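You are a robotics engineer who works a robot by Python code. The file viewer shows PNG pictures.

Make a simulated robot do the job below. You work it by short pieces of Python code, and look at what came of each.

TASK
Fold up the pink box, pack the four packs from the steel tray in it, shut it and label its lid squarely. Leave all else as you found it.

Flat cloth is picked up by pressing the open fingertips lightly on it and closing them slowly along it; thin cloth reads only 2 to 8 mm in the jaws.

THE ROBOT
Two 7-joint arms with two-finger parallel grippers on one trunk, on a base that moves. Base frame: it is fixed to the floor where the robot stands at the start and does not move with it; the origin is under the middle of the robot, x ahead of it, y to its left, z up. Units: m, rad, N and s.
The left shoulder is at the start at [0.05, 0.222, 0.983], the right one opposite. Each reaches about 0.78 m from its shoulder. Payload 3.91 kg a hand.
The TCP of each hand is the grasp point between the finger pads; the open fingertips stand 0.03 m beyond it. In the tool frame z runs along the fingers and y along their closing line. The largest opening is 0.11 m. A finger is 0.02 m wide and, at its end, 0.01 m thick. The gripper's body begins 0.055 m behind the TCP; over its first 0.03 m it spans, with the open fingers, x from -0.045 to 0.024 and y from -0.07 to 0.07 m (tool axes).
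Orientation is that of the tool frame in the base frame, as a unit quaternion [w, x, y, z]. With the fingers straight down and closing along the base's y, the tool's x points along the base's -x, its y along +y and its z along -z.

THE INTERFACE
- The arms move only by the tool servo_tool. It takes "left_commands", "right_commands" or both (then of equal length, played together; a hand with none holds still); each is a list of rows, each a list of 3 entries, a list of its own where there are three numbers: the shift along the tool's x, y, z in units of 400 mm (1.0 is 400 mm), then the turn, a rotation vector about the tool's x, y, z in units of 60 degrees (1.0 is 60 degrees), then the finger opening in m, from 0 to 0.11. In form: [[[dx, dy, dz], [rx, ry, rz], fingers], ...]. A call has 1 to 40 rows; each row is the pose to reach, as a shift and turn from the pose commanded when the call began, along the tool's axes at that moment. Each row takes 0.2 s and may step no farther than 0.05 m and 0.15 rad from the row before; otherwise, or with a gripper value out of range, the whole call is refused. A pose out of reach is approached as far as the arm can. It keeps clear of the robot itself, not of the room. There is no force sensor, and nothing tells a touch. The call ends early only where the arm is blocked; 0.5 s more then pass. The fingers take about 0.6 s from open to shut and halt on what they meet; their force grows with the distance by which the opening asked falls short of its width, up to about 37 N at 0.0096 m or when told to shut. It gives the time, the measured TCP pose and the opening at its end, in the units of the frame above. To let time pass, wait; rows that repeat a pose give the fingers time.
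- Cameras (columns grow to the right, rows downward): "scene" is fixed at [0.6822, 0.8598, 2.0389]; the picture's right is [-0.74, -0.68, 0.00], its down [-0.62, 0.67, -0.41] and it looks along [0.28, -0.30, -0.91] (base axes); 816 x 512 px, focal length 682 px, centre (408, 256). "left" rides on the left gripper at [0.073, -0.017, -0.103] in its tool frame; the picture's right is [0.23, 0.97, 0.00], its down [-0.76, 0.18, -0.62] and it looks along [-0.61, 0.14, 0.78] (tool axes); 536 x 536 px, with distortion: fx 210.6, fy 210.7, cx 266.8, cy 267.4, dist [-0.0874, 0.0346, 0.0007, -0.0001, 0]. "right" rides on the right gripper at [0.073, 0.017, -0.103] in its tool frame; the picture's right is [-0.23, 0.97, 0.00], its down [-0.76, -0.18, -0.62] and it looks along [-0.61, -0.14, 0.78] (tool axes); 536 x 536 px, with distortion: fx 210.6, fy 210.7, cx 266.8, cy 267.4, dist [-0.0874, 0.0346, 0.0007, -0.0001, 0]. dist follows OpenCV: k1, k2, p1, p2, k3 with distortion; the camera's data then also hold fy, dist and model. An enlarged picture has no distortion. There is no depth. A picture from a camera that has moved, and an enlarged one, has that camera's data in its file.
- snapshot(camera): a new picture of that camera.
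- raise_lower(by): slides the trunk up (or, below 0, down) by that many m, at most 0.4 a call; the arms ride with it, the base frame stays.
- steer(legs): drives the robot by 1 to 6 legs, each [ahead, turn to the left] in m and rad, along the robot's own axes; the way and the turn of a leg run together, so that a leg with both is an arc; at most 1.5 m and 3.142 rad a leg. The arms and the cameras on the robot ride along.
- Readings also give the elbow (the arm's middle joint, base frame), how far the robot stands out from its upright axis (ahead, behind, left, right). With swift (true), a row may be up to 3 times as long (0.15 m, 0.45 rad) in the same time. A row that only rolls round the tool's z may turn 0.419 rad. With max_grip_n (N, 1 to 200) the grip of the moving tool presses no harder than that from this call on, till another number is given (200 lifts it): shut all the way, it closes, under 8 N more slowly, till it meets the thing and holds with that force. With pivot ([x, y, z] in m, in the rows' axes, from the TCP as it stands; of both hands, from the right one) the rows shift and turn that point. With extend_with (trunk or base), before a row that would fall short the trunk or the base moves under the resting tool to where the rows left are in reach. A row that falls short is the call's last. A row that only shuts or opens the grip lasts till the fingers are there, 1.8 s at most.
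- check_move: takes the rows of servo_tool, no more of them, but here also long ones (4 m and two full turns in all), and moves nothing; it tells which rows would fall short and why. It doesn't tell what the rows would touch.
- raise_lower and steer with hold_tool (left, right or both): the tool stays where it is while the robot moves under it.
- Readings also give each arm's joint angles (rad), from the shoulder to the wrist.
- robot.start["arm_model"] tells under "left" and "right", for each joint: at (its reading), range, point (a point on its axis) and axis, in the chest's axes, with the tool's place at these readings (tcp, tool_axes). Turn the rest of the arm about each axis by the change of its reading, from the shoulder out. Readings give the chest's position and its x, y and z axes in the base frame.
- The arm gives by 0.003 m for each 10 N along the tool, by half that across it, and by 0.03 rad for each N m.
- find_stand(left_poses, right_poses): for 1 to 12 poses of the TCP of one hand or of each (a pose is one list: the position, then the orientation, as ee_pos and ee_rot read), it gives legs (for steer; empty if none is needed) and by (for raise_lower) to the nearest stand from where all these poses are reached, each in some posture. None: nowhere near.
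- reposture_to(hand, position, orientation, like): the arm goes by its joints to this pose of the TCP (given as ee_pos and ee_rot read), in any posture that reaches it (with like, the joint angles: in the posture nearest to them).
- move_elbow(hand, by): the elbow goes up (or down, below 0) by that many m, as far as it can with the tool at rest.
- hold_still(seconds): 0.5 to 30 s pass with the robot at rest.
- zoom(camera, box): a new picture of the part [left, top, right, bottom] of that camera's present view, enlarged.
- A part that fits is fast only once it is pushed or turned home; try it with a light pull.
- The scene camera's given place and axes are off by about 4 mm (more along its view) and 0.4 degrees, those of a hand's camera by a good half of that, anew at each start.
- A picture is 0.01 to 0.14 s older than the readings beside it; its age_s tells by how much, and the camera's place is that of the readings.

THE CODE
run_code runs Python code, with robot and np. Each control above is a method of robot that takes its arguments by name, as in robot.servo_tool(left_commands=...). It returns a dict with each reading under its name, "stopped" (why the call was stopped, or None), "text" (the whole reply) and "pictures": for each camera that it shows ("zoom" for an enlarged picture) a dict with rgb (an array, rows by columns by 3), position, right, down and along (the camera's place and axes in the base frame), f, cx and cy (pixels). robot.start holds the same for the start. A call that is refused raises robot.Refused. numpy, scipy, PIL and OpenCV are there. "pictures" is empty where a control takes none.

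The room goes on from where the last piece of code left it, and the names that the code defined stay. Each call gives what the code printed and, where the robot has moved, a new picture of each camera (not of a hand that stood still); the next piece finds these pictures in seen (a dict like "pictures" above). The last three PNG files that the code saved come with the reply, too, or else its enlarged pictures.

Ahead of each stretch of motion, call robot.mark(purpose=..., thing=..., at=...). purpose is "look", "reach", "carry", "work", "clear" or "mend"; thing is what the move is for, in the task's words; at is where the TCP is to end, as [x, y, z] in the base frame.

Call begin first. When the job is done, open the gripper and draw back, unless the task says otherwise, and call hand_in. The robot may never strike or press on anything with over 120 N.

Request:
begin()

```text
The code runs in /workdir/runs/start0.
time: 0.0
left_ee_pos: [0.2997, 0.3535, 1.1079]
left_ee_rot: [0.001, 0.0, 1.0, 0.0]
left_grip_width: 0.11
left_joint angles: [0.089, 2.278, 0.456, 1.672, 2.391, -1.923, 0.394]
left_elbow: [0.0492, 0.4453, 1.184]
right_ee_pos: [0.3404, 0.0298, 1.141]
right_ee_rot: [0.0, 0.0, 1.0, -0.001]
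right_grip_width: 0.11
right_joint angles: [2.356, 0.033, -1.421, 1.117, -0.876, 2.011, -1.834]
right_elbow: [0.2603, -0.2132, 1.1987]
trunk travel left (down, up): [-0.225, 0.257]
robot x, y, heading: [-0.0004, -0.0008, -0.001]
stands out: [0.385, 0.293, 0.515, 0.293]
chest position: [0.0002, -0.0001, 0.9838]
chest axes: [[1.0, 0.0, 0.0], [0.0, 1.0, 0.0], [0.0, 0.0, 1.0]]
at 0 s; pictures: scene, right, left
```

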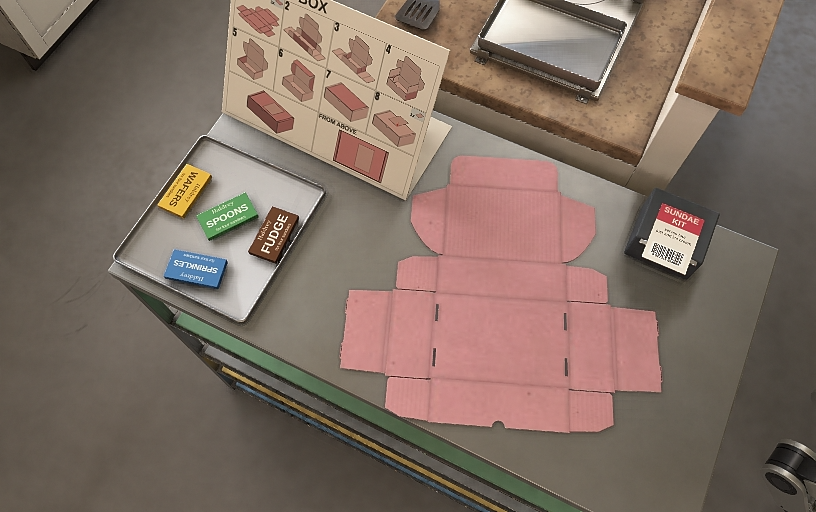

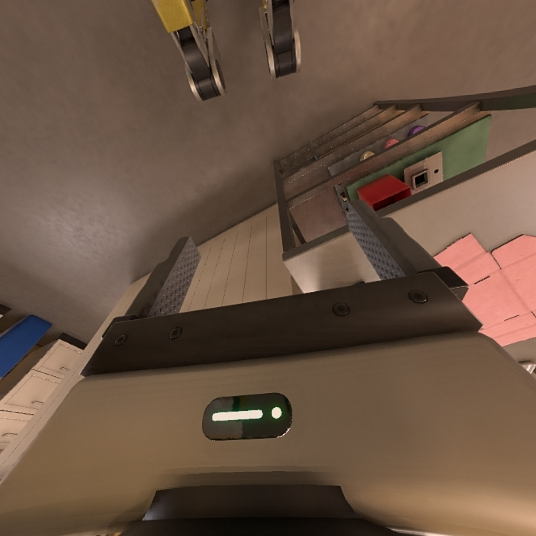

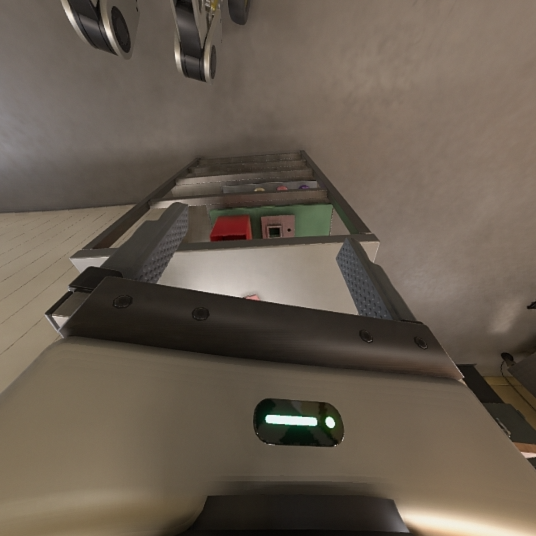

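```python
print({k:v for k,v in robot.start.items() if k not in('pictures',)})
from PIL import Image
def sv(p,name):
    Image.fromarray(np.asarray(p['rgb']).astype(np.uint8)).save(name)
z=robot.zoom(camera='scene',box=[215,0,455,205]); sv(z['pictures']['zoom'],'a.png'); print({k:(v if k!='rgb' else v.shape) for k,v in z['pictures']['zoom'].items()})
z=robot.zoom(camera='scene',box=[325,140,675,445]); sv(z['pictures']['zoom'],'b.png')
z=robot.zoom(camera='scene',box=[610,170,740,295]); sv(z['pictures']['zoom'],'c.png')
```

```text
{'stopped': None, 'text': 'time: 0.0\nleft_ee_pos: [0.2997, 0.3535, 1.1079]\nleft_ee_rot: [0.001, 0.0, 1.0, 0.0]\nleft_grip_width: 0.11\nleft_joint angles: [0.089, 2.278, 0.456, 1.672, 2.391, -1.923, 0.394]\nleft_elbow: [0.0492, 0.4453, 1.184]\nright_ee_pos: [0.3404, 0.0298, 1.141]\nright_ee_rot: [0.0, 0.0, 1.0, -0.001]\nright_grip_width: 0.11\nright_joint angles: [2.356, 0.033, -1.421, 1.117, -0.876, 2.011, -1.834]\nright_elbow: [0.2603, -0.2132, 1.1987]\ntrunk travel left (down, up): [-0.225, 0.257]\nrobot x, y, heading: [-0.0004, -0.0008, -0.001]\nstands out: [0.385, 0.293, 0.515, 0.293]\nchest position: [0.0002, -0.0001, 0.9838]\nchest axes: [[1.0, 0.0, 0.0], [0.0, 1.0, 0.0], [0.0, 0.0, 1.0]]', 'time': 0.0, 'left_ee_pos': [0.2997, 0.3535, 1.1079], 'left_ee_rot': [0.001, 0.0, 1.0, 0.0], 'left_grip_width': 0.11, 'left_joint angles': [0.089, 2.278, 0.456, 1.672, 2.391, -1.923, 0.394], 'left_elbow': [0.0492, 0.4453, 1.184], 'right_ee_pos': [0.3404, 0.0298, 1.141], 'right_ee_rot': [0.0, 0.0, 1.0, -0.001], 'right_grip_width': 0.11, 'right_joint angles': [2.356, 0.033, -1.421, 1.117, -0.876, 2.011, -1.834], 'right_elbow': [0.2603, -0.2132, 1.1987], 'trunk travel left (down, up)': [-0.225, 0.257], 'robot x, y, heading': [-0.0004, -0.0008, -0.001],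 'stands out': [0.385, 0.293, 0.515, 0.293], 'chest position': [0.0002, -0.0001, 0.9838], 'chest axes': [[1.0, 0.0, 0.0], [0.0, 1.0, 0.0], [0.0, 0.0, 1.0]], 'arm_model': {'left': {'at': [0.08936, 2.27783, 0.45571, 1.67237, 2.39058, -1.92388, 0.39444], 'range': [[-1.15192, 2.96706], [-0.40143, 2.56563], [-2.56563, 2.56563], [0.03491, 2.51327], [-2.86234, 2.86234], [-2.00713, 2.00713], [-3.00197, 3.00197]], 'point': [[0.05, 0.1578, 0.0], [0.05, 0.2222, 0.0], [0.0448, 0.2901, 0.0578], [0.05, 0.4428, 0.2008], [0.1304, 0.424, 0.2464], [0.3, 0.3532, 0.3141], [0.3, 0.3532, 0.2591]], 'axis': [[0.0, -1.0, 0.0], [0.996, 0.0, 0.0893], [0.058, -0.7603, -0.647], [0.4993, 0.5833, -0.6407], [-0.8659, 0.3615, -0.3457], [-0.3853, -0.9228, 0.0004], [0.0003, 0.0003, 1.0]], 'slides': [False, False, False, False, False, False, False], 'tcp': [0.3, 0.3532, 0.1241], 'tool_axes': [[-1.0, 0.0011, 0.0003], [0.0011, 1.0, -0.0003], [-0.0003, -0.0003, -1.0]]}, 'right': {'at': [2.35637, 0.03386, -1.4214, 1.11771, -0.87685, 2.00992, -1.83486], 'range': [[-1.15192, 2.96706], [-0.40143, 2.56563], [-2.56563, 2.56563], [0.03491, 2.51327], [-2.86234, 2.86234], [-2.00713, 2.00713], [-3.00197, 3.00197]], 'point': [[0.05, -0.1578, 0.0], [0.05, -0.2222, 0.0], [0.1131, -0.2253, 0.0631], [0.2587, -0.2126, 0.2129], [0.2938, -0.1413, 0.2637], [0.34, 0.0298, 0.347], [0.3401, 0.0298, 0.292]], 'axis': [[0.0, -1.0, 0.0], [0.7072, 0.0, -0.707], [0.7066, -0.0339, 0.7068], [-0.7029, -0.1487, 0.6956], [0.236, 0.8737, 0.4253], [-0.9654, 0.2609, -0.0002], [0.0002, 0.0, -1.0]], 'slides': [False, False, False, False, False, False, False], 'tcp': [0.3401, 0.0298, 0.157], 'tool_axes': [[-1.0, -0.0001, -0.0002], [-0.0001, 1.0, 0.0], [0.0002, 0.0, -1.0]]}}}
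{'position': array([0.6822, 0.8598, 2.0389]), 'right': array([-0.7353, -0.6777,  0.    ]), 'down': array([-0.6194,  0.672 , -0.4059]), 'along': array([ 0.2751, -0.2985, -0.9139]), 'f': 1703.5, 'cx': 590.3, 'cy': 639.4, 'age_s': 0.067, 'rgb': (512, 816, 3)}
at 0 s; pictures: a.png, b.png, c.png
```

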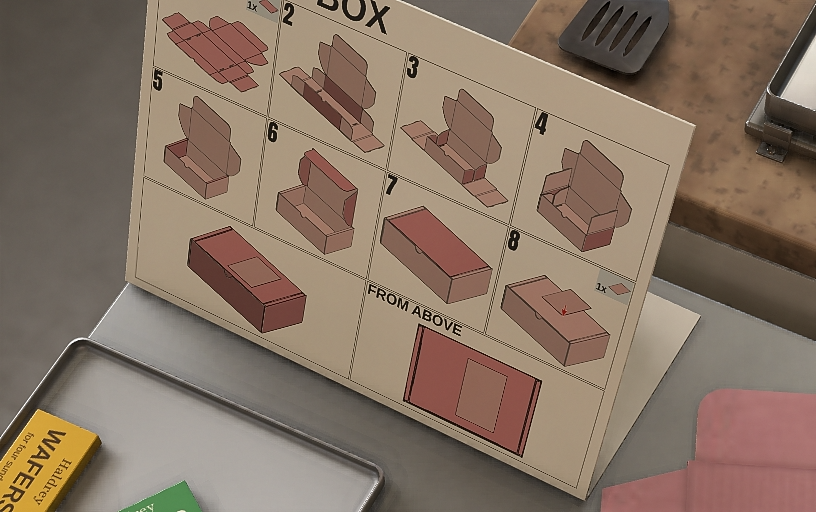

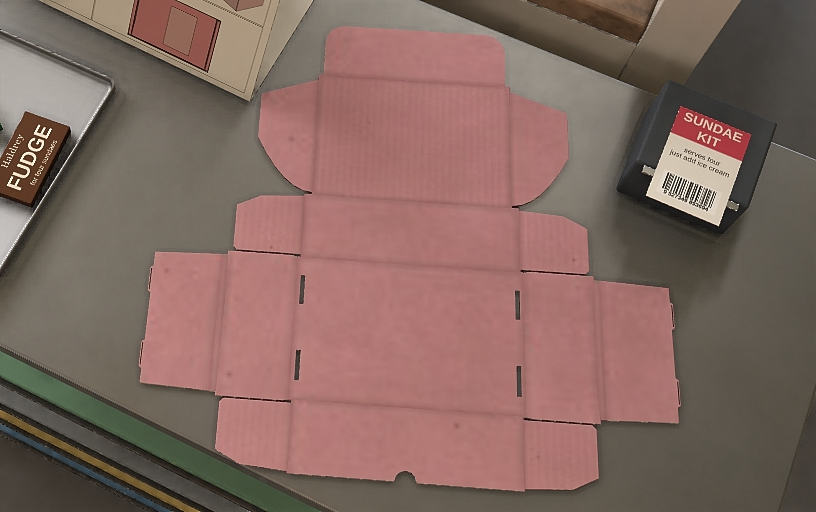

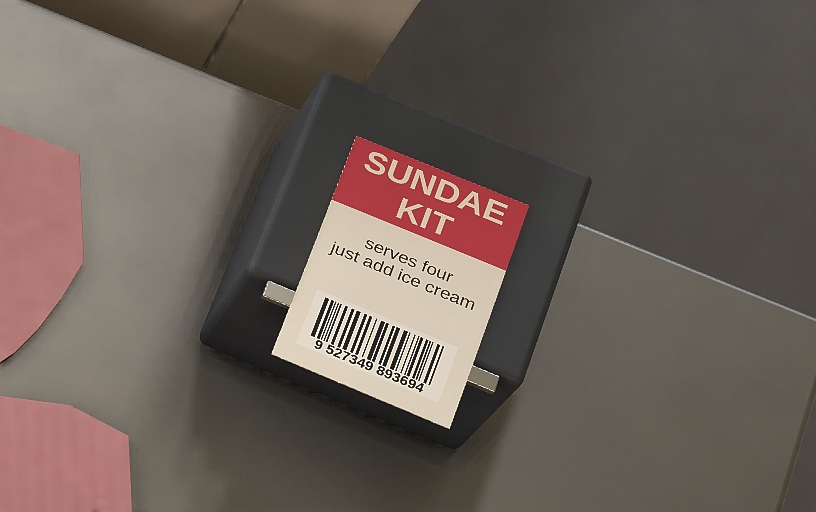

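```python
z=robot.zoom(camera='scene',box=[222,0,342,90]); sv(z['pictures']['zoom'],'a.png')
z=robot.zoom(camera='scene',box=[320,15,450,115]); sv(z['pictures']['zoom'],'b.png')
z=robot.zoom(camera='scene',box=[305,90,435,195]); sv(z['pictures']['zoom'],'c.png')
```

```text
at 0 s; pictures: a.png, b.png, c.png
```

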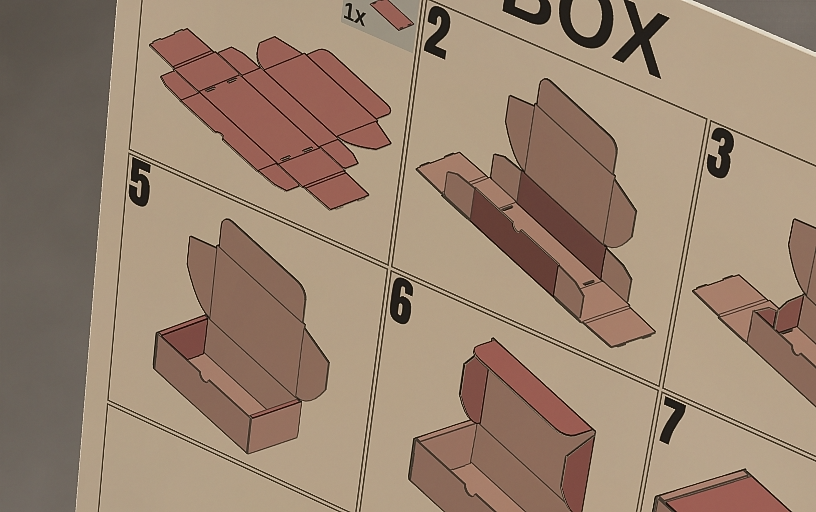

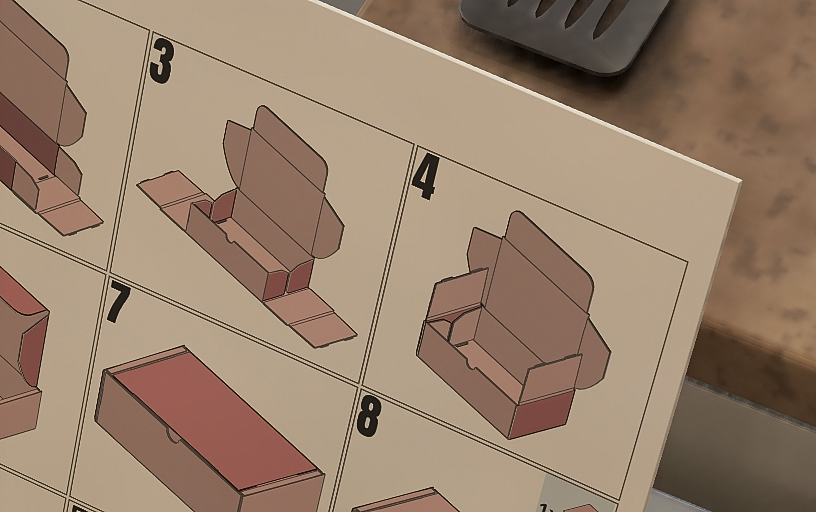

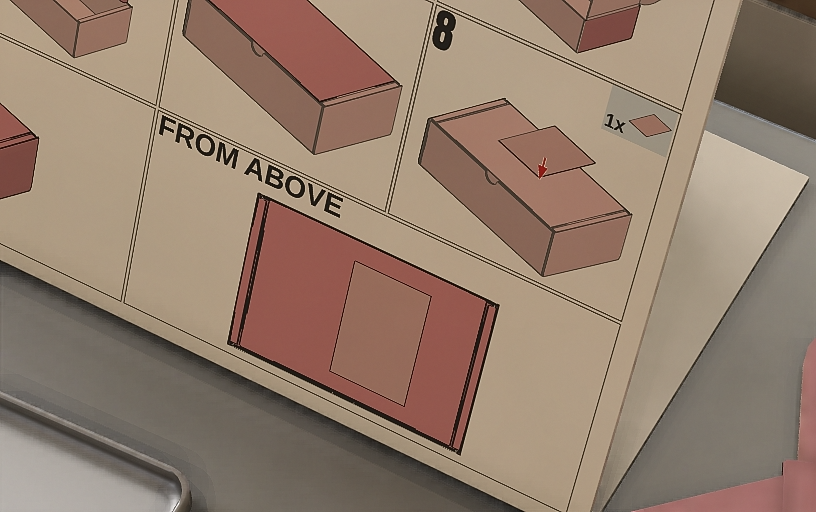

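```python
import cv2
P={}
for c in ['scene','left','right']:
    P[c]=robot.snapshot(camera=c)['pictures'][c]
    print(c,{k:(v if k!='rgb' else v.shape) for k,v in P[c].items()})
def ray(p,u,v):
    if 'dist' in p and p.get('dist') is not None and np.any(np.array(p['dist'])!=0):
        K=np.array([[p['f'],0,p['cx']],[0,p.get('fy',p['f']),p['cy']],[0,0,1.]])
        xy=cv2.undistortPointsIter(np.array([[[u,v]]],float),K,np.array(p['dist'],float),None,None,(3,100,1e-9))[0,0]
    else:
        xy=[(u-p['cx'])/p['f'],(v-p['cy'])/p.get('fy',p['f'])]
    d=np.array(p['right'])*xy[0]+np.array(p['down'])*xy[1]+np.array(p['along'])
    return np.array(p['position'],float),d/np.linalg.norm(d)
def onz(p,u,v,z):
    o,d=ray(p,u,v); return o+d*(z-o[2])/d[2]
def proj(p,X):
    X=np.atleast_2d(X)-np.array(p['position'])
    c=np.stack([X@np.array(p['right']),X@np.array(p['down']),X@np.array(p['along'])],1)
    x=c[:,0]/c[:,2];y=c[:,1]/c[:,2]
    if p.get('dist') is not None:
        k1,k2,p1,p2,k3=p['dist'];r2=x*x+y*y;s=1+k1*r2+k2*r2*r2+k3*r2**3
        x,y=x*s+2*p1*x*y+p2*(r2+2*x*x),y*s+p1*(r2+2*y*y)+2*p2*x*y
    return np.stack([x*p['f']+p['cx'],y*p.get('fy',p['f'])+p['cy']],1)
def tri(*obs):
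    A=np.zeros((3,3));b=np.zeros(3);rs=[]
    for p,u,v in obs:
        o,d=ray(p,u,v);M=np.eye(3)-np.outer(d,d);A+=M;b+=M@o;rs.append((o,M))
    X=np.linalg.solve(A,b)
    return X,[float(np.linalg.norm(M@(X-o))) for o,M in rs]
zr=robot.zoom(camera='right',box=[400,190,536,380])['pictures']['zoom']; sv(zr,'a.png')
zl=robot.zoom(camera='left',box=[50,130,400,330])['pictures']['zoom']; sv(zl,'b.png')
zr2=robot.zoom(camera='right',box=[260,80,536,310])['pictures']['zoom']; sv(zr2,'c.png')
```

```text
scene {'position': array([0.6822, 0.8598, 2.0389]), 'right': array([-0.7353, -0.6777,  0.    ]), 'down': array([-0.6194,  0.672 , -0.4059]), 'along': array([ 0.2751, -0.2985, -0.9139]), 'f': 682.0, 'cx': 408.0, 'cy': 256.0, 'age_s': 0.067, 'rgb': (512, 816, 3)}
left {'position': array([0.2263, 0.336 , 1.2095]), 'right': array([-0.2243,  0.9745, -0.0023]), 'down': array([0.7623, 0.1769, 0.6226]), 'along': array([ 0.6071,  0.138 , -0.7825]), 'f': 210.6, 'cx': 266.8, 'cy': 267.4, 'fy': 210.7, 'dist': array([-0.0874,  0.0346,  0.0007, -0.0001,  0.    ]), 'model': 'radial', 'age_s': 0.076, 'rgb': (536, 536, 3)}
right {'position': array([0.2668, 0.0472, 1.2432]), 'right': array([2.272e-01, 9.739e-01, 3.000e-04]), 'down': array([ 0.7616, -0.1779,  0.6232]), 'along': array([ 0.607 , -0.1414, -0.782 ]), 'f': 210.6, 'cx': 266.8, 'cy': 267.4, 'fy': 210.7, 'dist': array([-0.0874,  0.0346,  0.0007, -0.0001,  0.    ]), 'model': 'radial', 'age_s': 0.094, 'rgb': (536, 536, 3)}
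at 0 s; pictures: a.png, b.png, c.png
```

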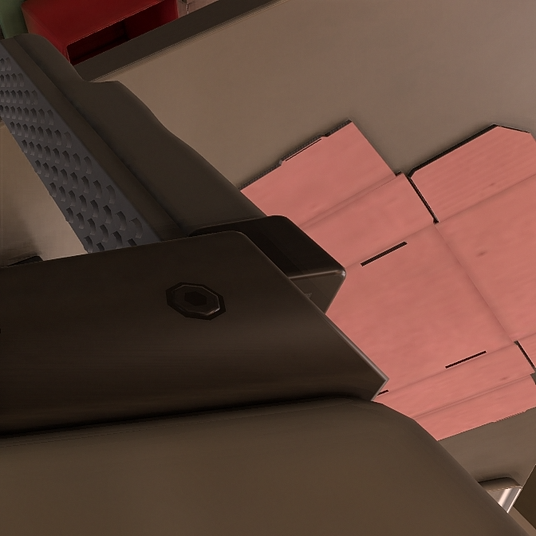

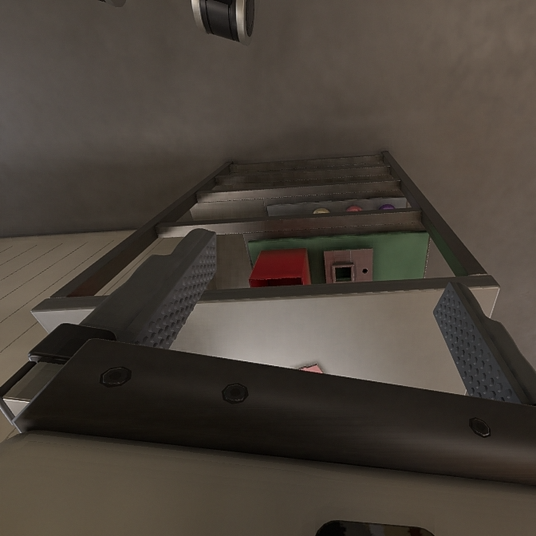

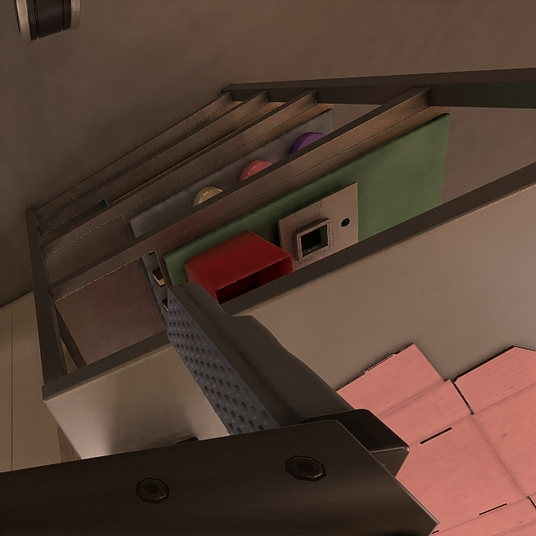

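```python
zs1=robot.zoom(camera='scene',box=[540,290,680,440])['pictures']['zoom']; sv(zs1,'a.png')
zs2=robot.zoom(camera='scene',box=[325,275,465,425])['pictures']['zoom']; sv(zs2,'b.png')
zr3=robot.zoom(camera='right',box=[450,220,536,345])['pictures']['zoom']; sv(zr3,'c.png')
for z in (zs1,zs2,zr3): print({k:(v if k!='rgb' else v.shape) for k,v in z.items()})
```

```text
{'position': array([0.6822, 0.8598, 2.0389]), 'right': array([-0.7353, -0.6777,  0.    ]), 'down': array([-0.6194,  0.672 , -0.4059]), 'along': array([ 0.2751, -0.2985, -0.9139]), 'f': 2328.0, 'cx': -281.5, 'cy': -116.1, 'age_s': 0.067, 'rgb': (512, 816, 3)}
{'position': array([0.6822, 0.8598, 2.0389]), 'right': array([-0.7353, -0.6777,  0.    ]), 'down': array([-0.6194,  0.672 , -0.4059]), 'along': array([ 0.2751, -0.2985, -0.9139]), 'f': 2328.0, 'cx': 452.4, 'cy': -64.9, 'age_s': 0.067, 'rgb': (512, 816, 3)}
{'position': array([0.2668, 0.0472, 1.2432]), 'right': array([2.272e-01, 9.739e-01, 3.000e-04]), 'down': array([ 0.7616, -0.1779,  0.6232]), 'along': array([ 0.607 , -0.1414, -0.782 ]), 'f': 854.7, 'cx': -620.0, 'cy': 204.2, 'age_s': 0.094, 'rgb': (536, 536, 3)}
at 0 s; pictures: a.png, b.png, c.png
```

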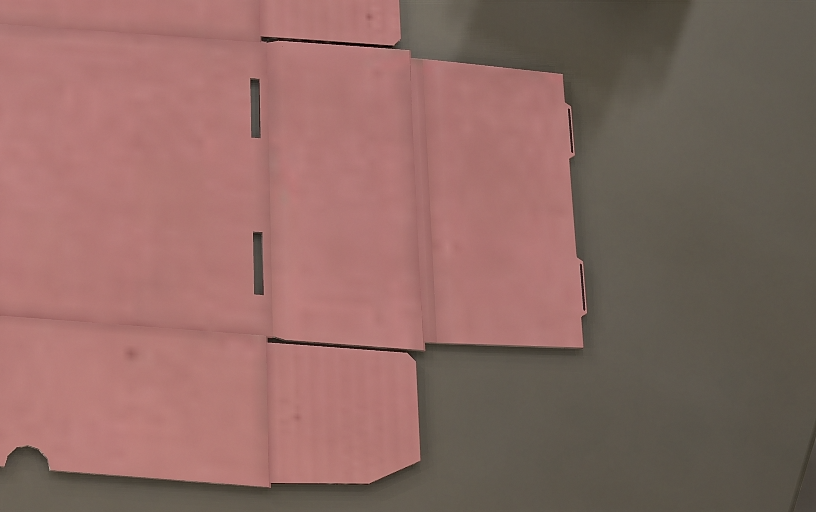

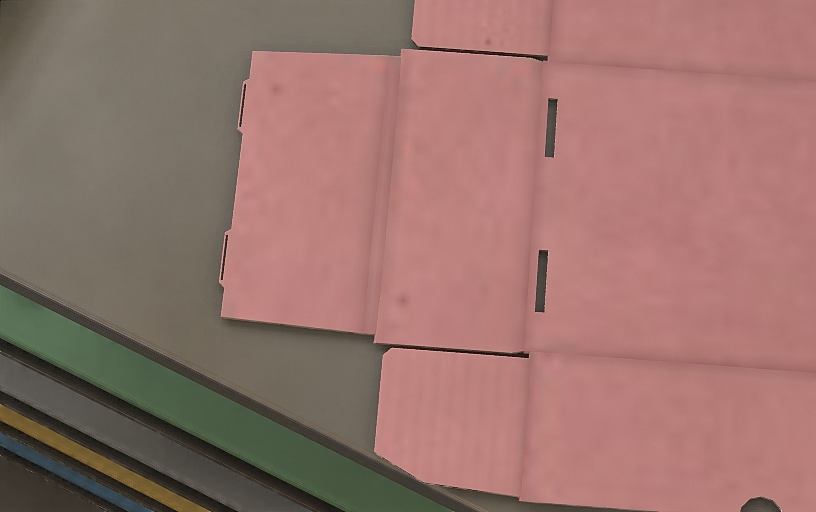

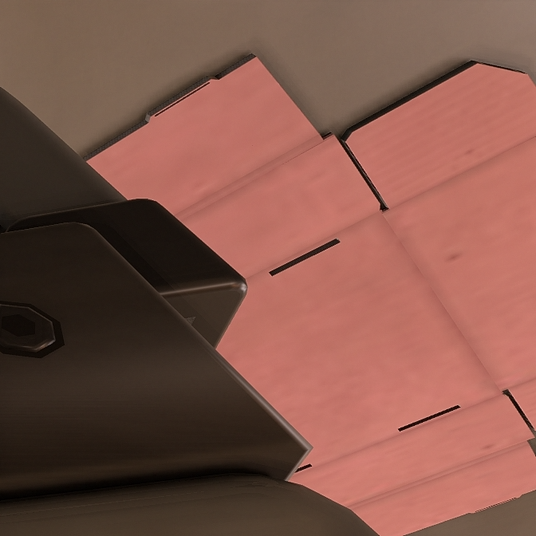

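```python
for nm,a,b in [('slotR front end',(zs1,258.5,294),(zr3,337.5,241)),('slotR back end',(zs1,257.5,232),(zr3,271,274)),('inner corner',(zs1,583,347),(zr3,256,56)),
  ('slotL front end',(zs2,540,312),(zr3,458,407)),('slotL back',(zs2,543,250),(zr3,399,430)),('ear',(zs1,419,460),(zr3,528,75)),('ear2',(zs1,369,484),(zr3,536,86)),('spot',(zs1,131,353),(zr3,453,256.5)),('spot2',(zs2,403,300),(zr3,489,446)),('outer corner',(zs1,424,350),(zr3,334,136))]:
    print(nm,tri(a,b))
```

```text
slotR front end (array([0.67456863, 0.47245407, 0.90161259]), [0.0030019772284328, 0.003001977228432582])
slotR back end (array([0.69393651, 0.44788594, 0.90149816]), [0.003334613556127501, 0.0033346135561273123])
inner corner (array([0.54103609, 0.38585562, 0.90235064]), [0.0033136088288422518, 0.0033136088288424044])
slotL front end (array([0.85101225, 0.6115882 , 0.90047796]), [0.002799450446326172, 0.0027994504463263125])
slotL back (array([0.87076643, 0.58720493, 0.90023609]), [0.0034462751573018195, 0.003446275157301961])
ear (array([0.56827741, 0.49040524, 0.91666445]), [0.004614661682335489, 0.0046146616823355925])
ear2 (array([0.58103226, 0.51103542, 0.90749876]), [0.0013768675880051265, 0.0013768675880050422])
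spot (array([0.70224206, 0.5384387 , 0.90120636]), [0.0035062710126911828, 0.003506271012691443])
spot2 (array([0.90470939, 0.65410425, 0.9001396 ]), [0.003852923647352958, 0.0038529236473528535])
outer corner (array([0.59780123, 0.43976956, 0.9021558 ]), [0.0030269899196889625, 0.0030269899196887873])
at 0 s; pictures: none, as the robot has not moved
```

```python
def ortho(p,x0,x1,y0,y1,z,res):
    # image: up=+x, left=+y
    xs=np.arange(x1,x0,-res);ys=np.arange(y1,y0,-res)
    X,Y=np.meshgrid(xs,ys,indexing='ij')
    uv=proj(p,np.stack([X.ravel(),Y.ravel(),np.full(X.size,z)],1)).reshape(X.shape+(2,)).astype(np.float32)
    return cv2.remap(np.asarray(p['rgb']),uv[...,0],uv[...,1],cv2.INTER_LINEAR)
def grid(im,x0,x1,y0,y1,res,step=0.1):
    im=im.copy()
    for x in np.arange(np.ceil(x0/step)*step,x1,step):
        r=int(round((x1-x)/res));cv2.line(im,(0,r),(im.shape[1],r),(0,255,255),1);cv2.putText(im,'%.2f'%x,(2,r-2),0,0.4,(255,255,0),1)
    for y in np.arange(np.ceil(y0/step)*step,y1,step):
        c=int(round((y1-y)/res));cv2.line(im,(c,0),(c,im.shape[0]),(0,255,255),1);cv2.putText(im,'%.2f'%y,(c+2,12),0,0.4,(255,255,0),1)
    return im
o=ortho(P['scene'],0.2,1.6,-0.1,0.9,0.902,0.0013)
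Image.fromarray(grid(o,0.2,1.6,-0.1,0.9,0.0013)).save('a.png')
```

```text
at 0 s; pictures: a.png
```

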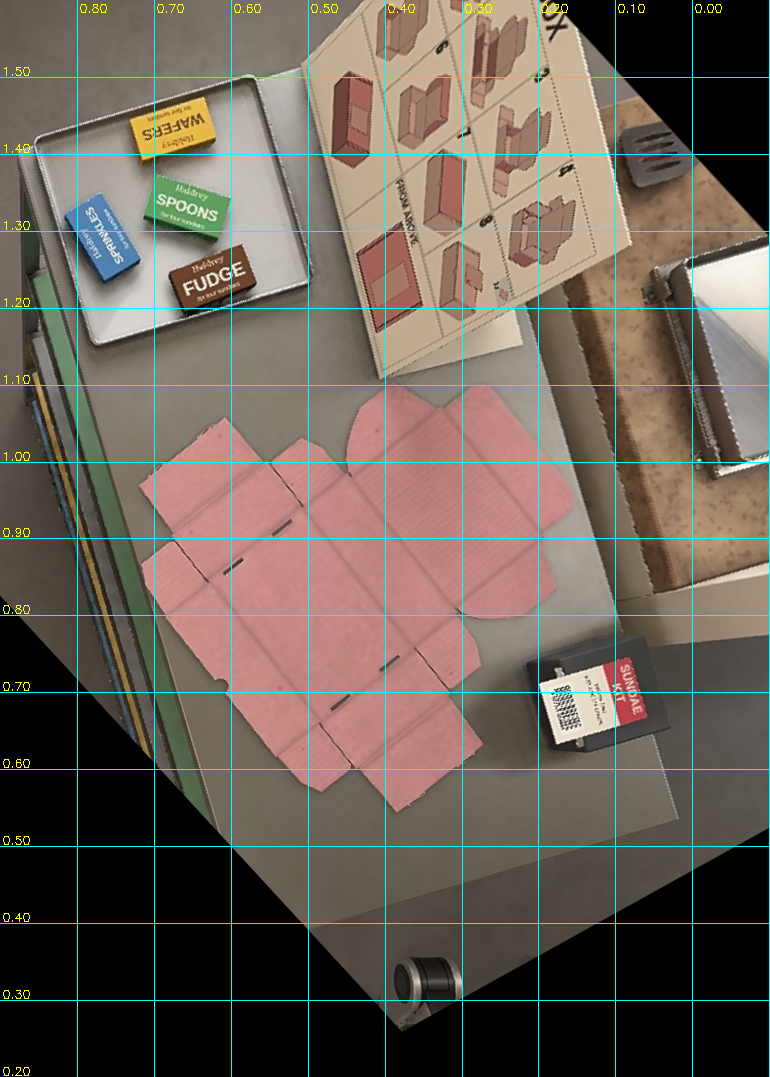

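```python
def tiles(box,w=136,h=85,cam='scene'):
    T=[]
    xs=np.arange(box[0],box[2],w-10);ys=np.arange(box[1],box[3],h-10)
    for x in xs:
        for y in ys:
            x_=min(x,816-w);y_=min(y,512-h)
            T.append(robot.zoom(camera=cam,box=[int(x_),int(y_),int(x_+w),int(y_+h)])['pictures']['zoom'])
    return T
def mosaic(T,O,U,V,u0,u1,v0,v1,res):
    us=np.arange(u0,u1,res);vs=np.arange(v1,v0,-res)
    Vv,Uu=np.meshgrid(vs,us,indexing='ij')
    X=O+Uu.reshape(-1,1)*U+Vv.reshape(-1,1)*V
    out=np.zeros(Uu.shape+(3,),np.uint8)
    for p in T:
        uv=proj(p,X).reshape(Uu.shape+(2,)).astype(np.float32)
        H,W=p['rgb'].shape[:2]
        m=(uv[...,0]>1)&(uv[...,0]<W-2)&(uv[...,1]>1)&(uv[...,1]<H-2)
        im=cv2.remap(np.asarray(p['rgb']),uv[...,0],uv[...,1],cv2.INTER_LINEAR)
        out[m]=im[m]
    return out
def ticks(im,u0,u1,v0,v1,res,step=0.05):
    im=im.copy()
    for v in np.arange(np.ceil(v0/step)*step,v1,step):
        r=int(round((v1-v)/res));cv2.putText(im,'%.2f'%v,(2,r-2),0,0.4,(255,255,0),1)
        for u in np.arange(np.ceil(u0/step)*step,u1,step):
            c=int(round((u-u0)/res));cv2.drawMarker(im,(c,r),(0,255,255),cv2.MARKER_CROSS,7,1)
    for u in np.arange(np.ceil(u0/step)*step,u1,step):
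        c=int(round((u-u0)/res));cv2.putText(im,'%.2f'%u,(c+2,12),0,0.4,(255,255,0),1)
    return im
ZT=0.902
sl=[onz(zs1,255.5,108,ZT),onz(zs1,258,263,ZT),onz(zs2,551.5,127.5,ZT),onz(zs2,541.5,281,ZT)]
print(np.round(sl,4))
O0=np.mean(sl,0);U0=(sl[0]+sl[1]-sl[2]-sl[3]);U0/=np.linalg.norm(U0);V0=np.cross([0,0,1],U0)
print(O0,U0,V0,np.degrees(np.arctan2(V0[1],V0[0])))
T0=tiles([330,145,670,440])
m=mosaic(T0,O0,U0,V0,-0.29,0.29,-0.16,0.36,0.0005)
Image.fromarray(ticks(m,-0.29,0.29,-0.16,0.36,0.0005)).save('a.png')
```

```text
[[0.7369 0.3944 0.902 ]
 [0.6866 0.4583 0.902 ]
 [0.9133 0.5336 0.902 ]
 [0.863  0.5977 0.902 ]]
[0.79997061 0.49599235 0.902     ] [-0.78464608 -0.61994398  0.        ] [ 0.61994398 -0.78464608  0.        ] -51.68795637907117
at 0 s; pictures: a.png
```

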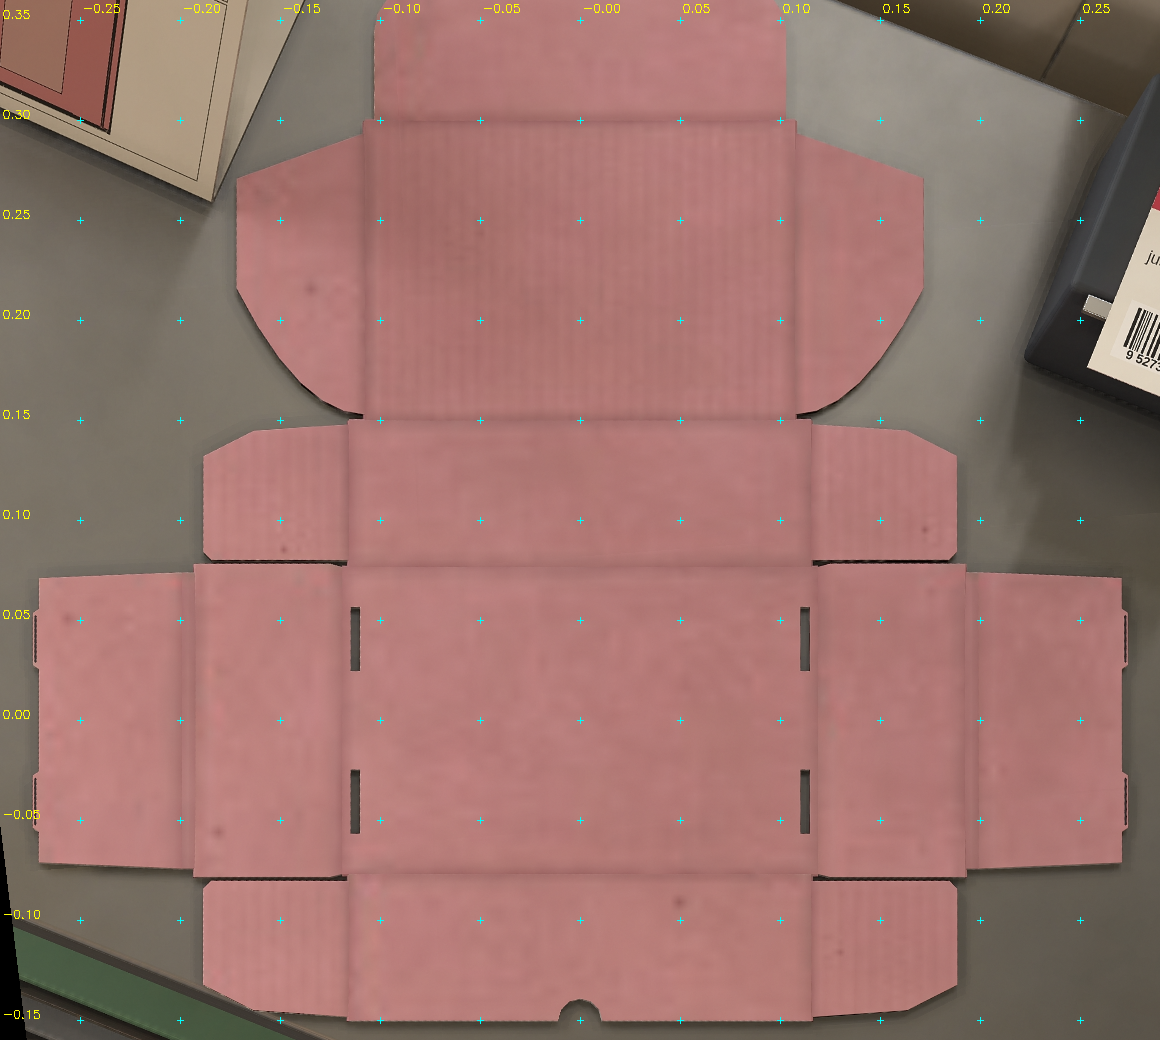

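```python
for nm,a,b in [('ear',(zs1,419.5,460),(zr3,476,63)),('ear2',(zs1,369,484),(zr3,528,74)),('ear3',(zs1,415,361),(zr3,353,131)),('crease',(zs1,268,338),(zr3,385,210))]:
    print(nm,tri(a,b))
za=robot.zoom(camera='scene',box=[105,130,335,330])['pictures']['zoom']; sv(za,'a.png')
zb=robot.zoom(camera='right',box=[455,225,500,262])['pictures']['zoom']; sv(zb,'b.png')
zc=robot.zoom(camera='left',box=[225,280,275,310])['pictures']['zoom']; sv(zc,'c.png')
S=P['scene']
for nm,u,v in [('corner near right/back',778,250),('near edge',704,510),('far front',108,270),('far back',220,112),('front edge',590,511)]:
    print(nm,onz(S,u,v,0.90))
print('R corner',onz(P['right'],283,261,0.9),'L corner',onz(P['left'],380,241,0.9),onz(P['left'],70,258,0.9))
```

```text
ear (array([0.56786258, 0.48458919, 0.90187022]), [0.0031941476987969986, 0.003194147698796908])
ear2 (array([0.57920508, 0.51028842, 0.90231091]), [0.0029851246173232637, 0.0029851246173234333])
ear3 (array([0.59738062, 0.44740694, 0.9019054 ]), [0.0035813121556694956, 0.003581312155669405])
crease (array([0.65723166, 0.48699605, 0.9011934 ]), [0.0036020455283900955, 0.0036020455283899727])
corner near right/back [0.5341125  0.01897108 0.9       ]
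near edge [0.38843816 0.49371022 0.9       ]
far front [1.40566492 0.87635216 0.9       ]
far back [1.51908584 0.51109626 0.9       ]
front edge [0.51898747 0.61603378 0.9       ]
R corner [0.52447625 0.02104966 0.9       ] L corner [0.36435832 0.56971283 0.9       ] [0.52884661 0.01842216 0.9       ]
at 0 s; pictures: a.png, b.png, c.png
```

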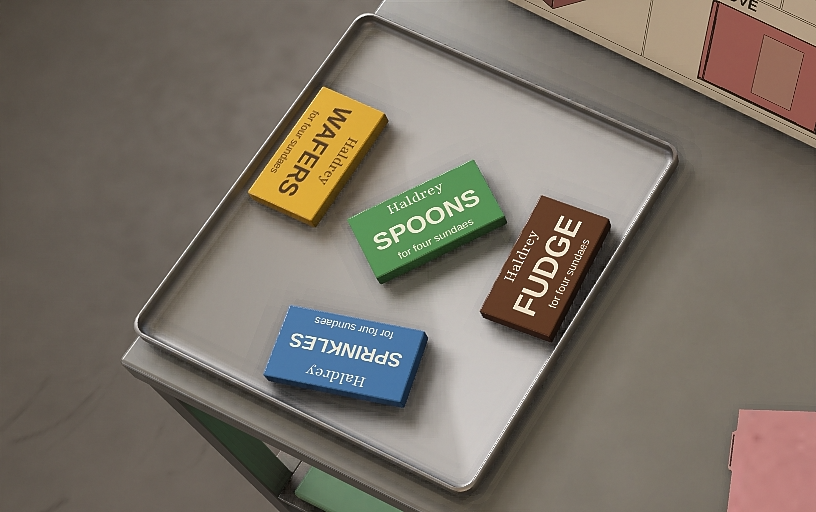

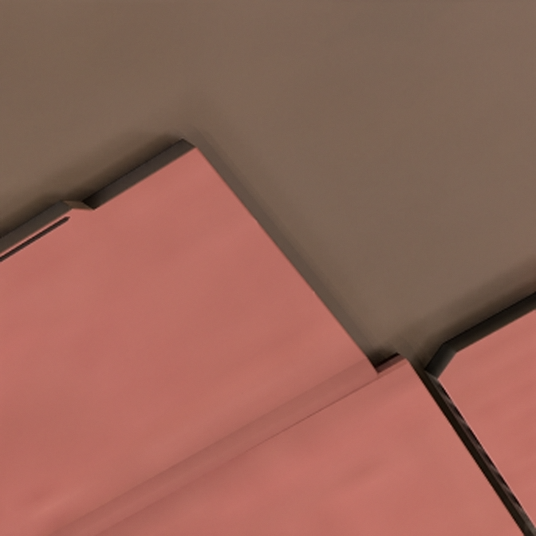

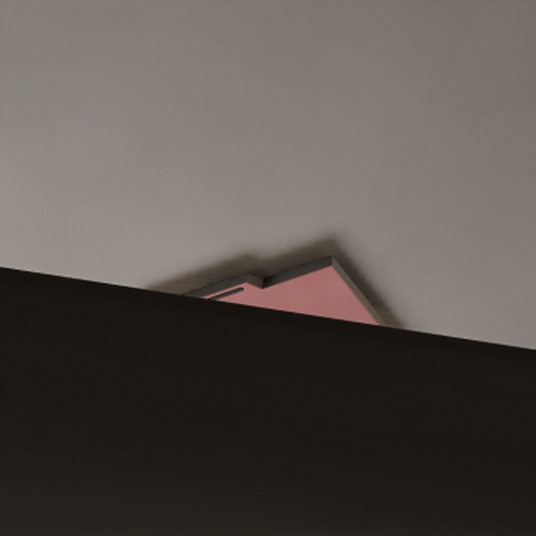

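```python
print(np.diff(proj(zb,[[0.541,0.386,0.902],[0.541,0.386,0.901]]),axis=0))
def annot(p,pts,col=(0,255,0),up=2):
    im=cv2.resize(np.asarray(p['rgb']),None,fx=up,fy=up,interpolation=cv2.INTER_CUBIC)
    for q in proj(p,np.array(pts)):
        if np.all(np.abs(q)<5000): cv2.circle(im,(int(q[0]*up+up/2),int(q[1]*up+up/2)),2,col,-1)
    return im
ang=np.linspace(0,2*np.pi,60)
pts=[[0.293*np.cos(a),0.293*np.sin(a),0] for a in ang]+[[x,y,0] for x in np.arange(-0.2,1.3,0.2) for y in np.arange(0.4,1.7,0.2)]
def infront(p,pts): 
    pts=np.array(pts);d=pts-p['position'];c=d@p['along']/np.linalg.norm(d,axis=1);return pts[c>0.45]
Image.fromarray(annot(P['left'],infront(P['left'],pts))).save('a.png')
Image.fromarray(annot(P['scene'],infront(P['scene'],pts),up=1)).save('b.png')
sv(robot.zoom(camera='right',box=[130,0,330,130])['pictures']['zoom'],'c.png')
```

```text
[[-4.79145968 -2.96819189]]
at 0 s; pictures: a.png, b.png, c.png
```

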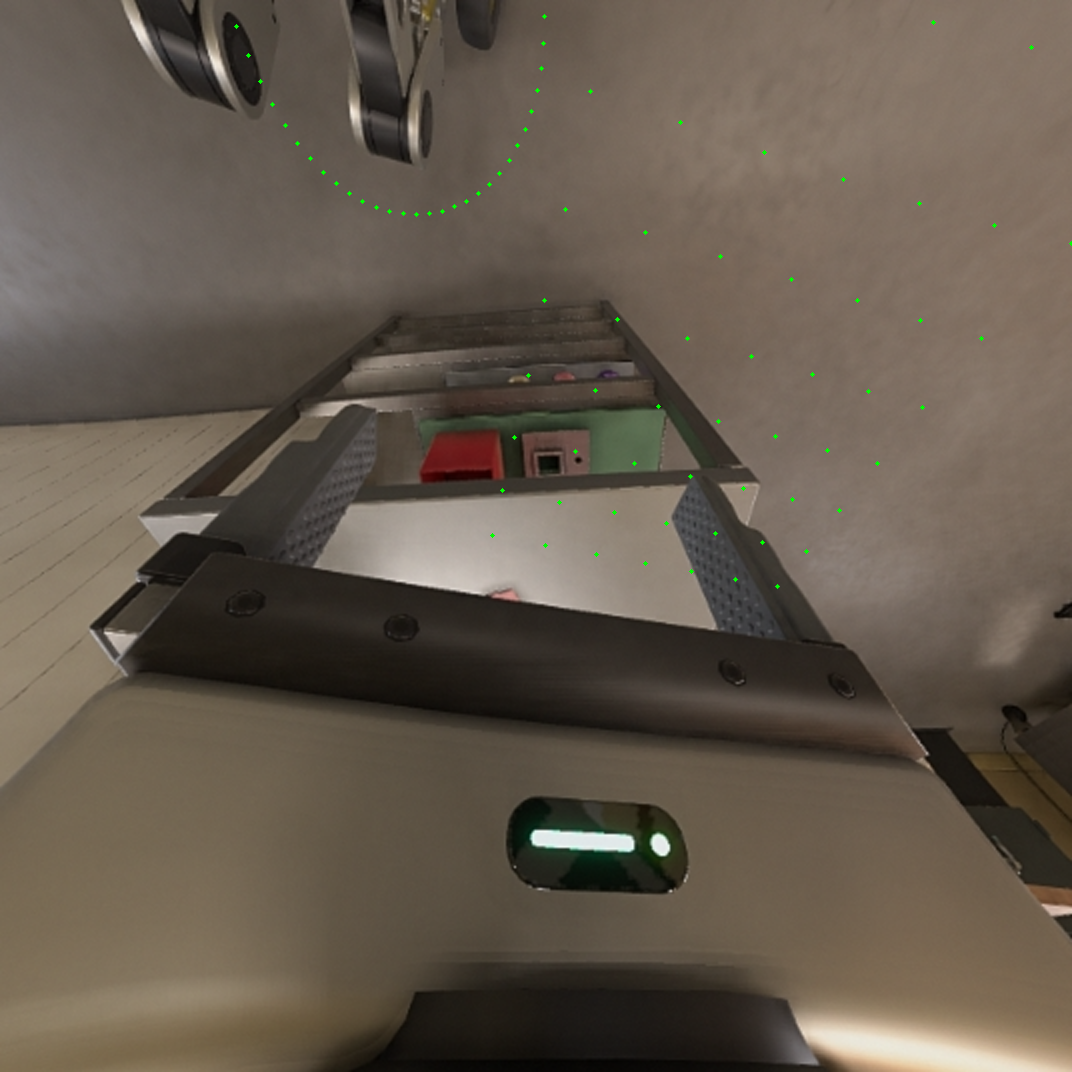

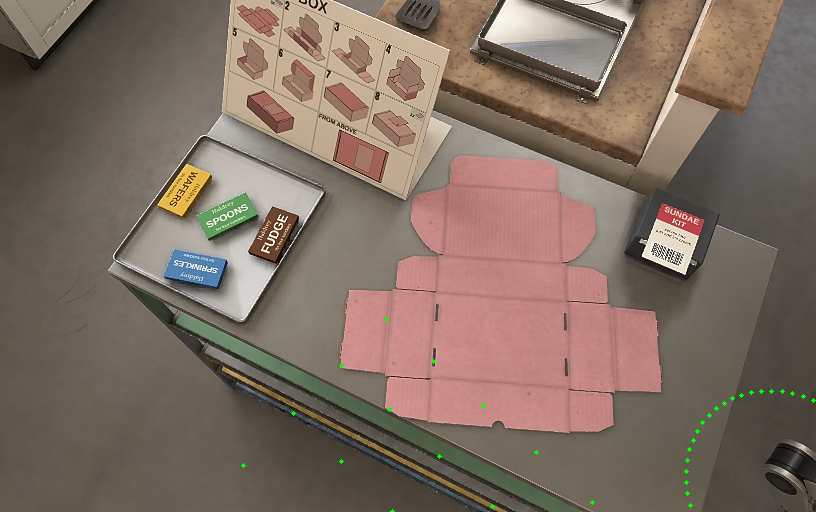

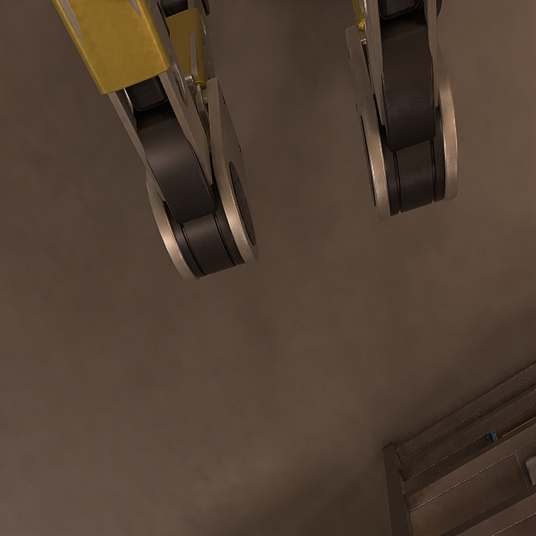

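```python
from scipy.spatial.transform import Rotation as Rot, Slerp
from scipy.optimize import least_squares
AM=robot.start['arm_model']
def fk(h,q,full=False):
    m=AM[h];R=np.eye(3);t=np.zeros(3);pts=[];axs=[]
    for i in range(7):
        a=np.array(m['axis'][i]);a=a/np.linalg.norm(a);p=np.array(m['point'][i])
        pts.append(R@p+t);axs.append(R@a)
        Ri=Rot.from_rotvec(a*(q[i]-m['at'][i])).as_matrix()
        t=t+R@(p-Ri@p);R=R@Ri
    T=np.array(m['tool_axes']).T
    T=Rot.from_matrix(T).as_matrix()
    if full: return R@np.array(m['tcp'])+t,R@T,np.array(pts),np.array(axs)
    return R@np.array(m['tcp'])+t,R@T
for h in ('left','right'):
    p,R,pts,axs=fk(h,np.zeros(7),True);print(h,p.round(3),R.round(2),pts.round(3),axs.round(2),sep='\n')
def ik(h,p,R,q0,iters=60,margin=0.05):
    rg=np.array(AM[h]['range']);lo=rg[:,0]+margin;hi=rg[:,1]-margin
    q=np.clip(np.array(q0,float),lo,hi)
    for it in range(iters):
        pp,RR,pts,axs=fk(h,q,True)
        e=np.r_[p-pp,0.2*Rot.from_matrix(R@RR.T).as_rotvec()]
        if np.linalg.norm(e)<2e-4:break
        J=np.r_[np.cross(axs,pp-pts).T,0.2*axs.T]
        act=np.ones(7,bool)
        for k in range(3):
            Ja=J*act;dq=Ja.T@np.linalg.solve(Ja@Ja.T+1e-4*np.eye(6),e)
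            bad=((q<=lo+1e-9)&(dq<0))|((q>=hi-1e-9)&(dq>0))
            if not bad.any():break
            act&=~bad
        s=np.abs(dq).max()
        if s>0.3:dq*=0.3/s
        q=np.clip(q+dq,lo,hi)
    return q,np.linalg.norm(e)
```

```text
left
[ 0.05   0.222 -0.776]
[[-1.  0.  0.]
 [ 0.  1.  0.]
 [-0.  0. -1.]]
[[ 0.05   0.158  0.   ]
 [ 0.05   0.222  0.   ]
 [ 0.05   0.222 -0.089]
 [ 0.07   0.222 -0.298]
 [ 0.05   0.222 -0.39 ]
 [ 0.05   0.222 -0.586]
 [ 0.05   0.222 -0.641]]
[[ 0. -1.  0.]
 [ 1.  0.  0.]
 [-0. -0.  1.]
 [-0. -1.  0.]
 [-0. -0.  1.]
 [-0. -1. -0.]
 [-0. -0.  1.]]
right
[ 0.05  -0.222 -0.776]
[[-1.  0.  0.]
 [ 0.  1. -0.]
 [-0. -0. -1.]]
[[ 0.05  -0.158  0.   ]
 [ 0.05  -0.222  0.   ]
 [ 0.05  -0.222 -0.089]
 [ 0.07  -0.222 -0.298]
 [ 0.05  -0.222 -0.39 ]
 [ 0.05  -0.222 -0.586]
 [ 0.05  -0.222 -0.641]]
[[ 0. -1.  0.]
 [-1.  0.  0.]
 [-0. -0. -1.]
 [ 0. -1.  0.]
 [-0. -0. -1.]
 [ 0. -1.  0.]
 [ 0. -0. -1.]]
at 0 s; pictures: none, as the robot has not moved
```

```python
zc=robot.zoom(camera='scene',box=[312,108,418,200])['pictures']['zoom']; sv(zc,'a.png')
sv(robot.zoom(camera='left',box=[90,185,220,315])['pictures']['zoom'],'b.png')
sv(robot.zoom(camera='left',box=[310,220,440,350])['pictures']['zoom'],'c.png')
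```

```text
at 0 s; pictures: a.png, b.png, c.png
```

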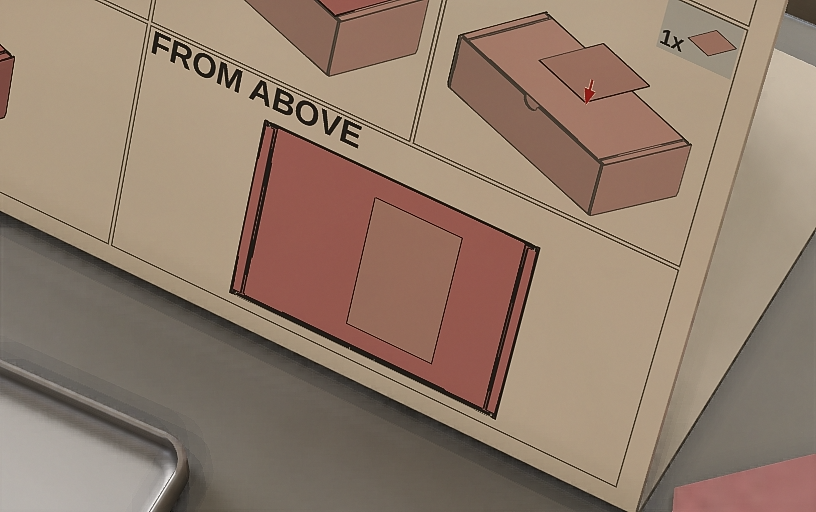

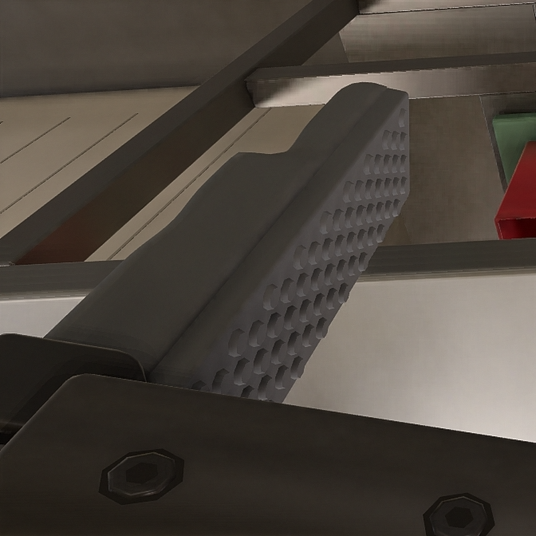

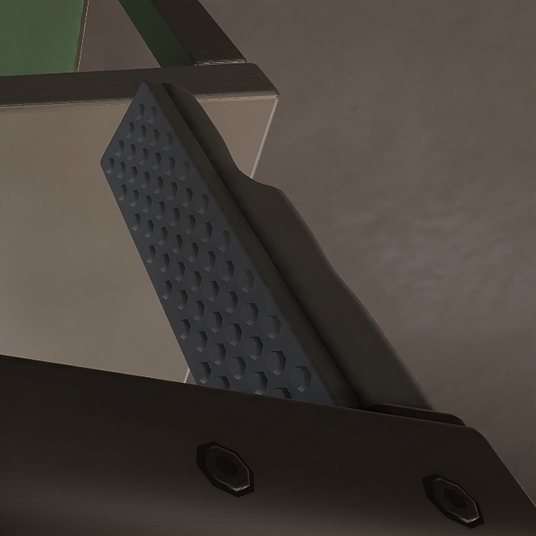

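```python
Hm=cv2.getPerspectiveTransform(np.float32([[264,120],[540,248],[495,418],[230,292]]),np.float32([[-0.12,0.078],[0.12,0.078],[0.12,-0.078],[-0.12,-0.078]]))
print(cv2.perspectiveTransform(np.float32([[[375,198],[462,238],[432,364],[346,323]]]),Hm))
def quat2R(q): return Rot.from_quat([q[1],q[2],q[3],q[0]]).as_matrix()
def R2quat(R): q=Rot.from_matrix(R).as_quat(); return [q[3],q[0],q[1],q[2]]
pL=np.array(robot.start['left_ee_pos']);RL=quat2R(robot.start['left_ee_rot'])
f1=robot.zoom(camera='left',box=[90,185,220,315])['pictures']['zoom']
f2=robot.zoom(camera='left',box=[310,220,440,350])['pictures']['zoom']
def intool(p,u,v,ax,val):
    o,d=ray(p,u,v);o=RL.T@(o-pL);d=RL.T@d;return (o+d*(val-o[ax])/d[ax]).round(4)
for u,v in [(408,93),(409,195),(280,402),(180,390)]: print('padA',intool(f1,u,v,1,-0.055))
for u,v in [(143,82),(100,162),(200,383),(335,405)]: print('padB',intool(f2,u,v,1,0.055))
for u,v in [(358,82),(345,87),(290,150),(240,153),(200,185),(160,235),(50,338)]: print('outA',intool(f1,u,v,0,0.01))
for u,v in [(163,81),(185,92),(245,175),(278,188),(340,275),(440,410)]: print('outB',intool(f2,u,v,0,0.01))
```

```text
[[[-0.01777269  0.05682647]
  [ 0.05800013  0.05721774]
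  [ 0.05887818 -0.05764605]
  [-0.01843674 -0.05744554]]]
padA [ 0.0134 -0.055   0.0251]
padA [-0.0056 -0.055   0.0252]
padA [-0.0056 -0.055  -0.0281]
padA [ 0.0127 -0.055  -0.0456]
padB [0.0117 0.055  0.0285]
padB [-0.007   0.055   0.0285]
padB [-0.0063  0.055  -0.0266]
padB [ 0.0121  0.055  -0.0441]
outA [ 0.01   -0.0654  0.0323]
outA [ 0.01   -0.0665  0.0294]
outA [ 0.01   -0.0659  0.0058]
outA [ 0.01   -0.0711  0.0024]
outA [ 0.01   -0.0718 -0.0073]
outA [ 0.01   -0.0705 -0.0193]
outA [ 0.01   -0.0708 -0.039 ]
outB [0.01   0.0619 0.0344]
outB [0.01   0.0655 0.0316]
outB [0.01   0.0668 0.0057]
outB [0.01   0.0719 0.0037]
outB [ 0.01    0.0721 -0.0167]
outB [ 0.01    0.0729 -0.0402]
at 0 s; pictures: 036_zoom.png, 037_zoom.png
```

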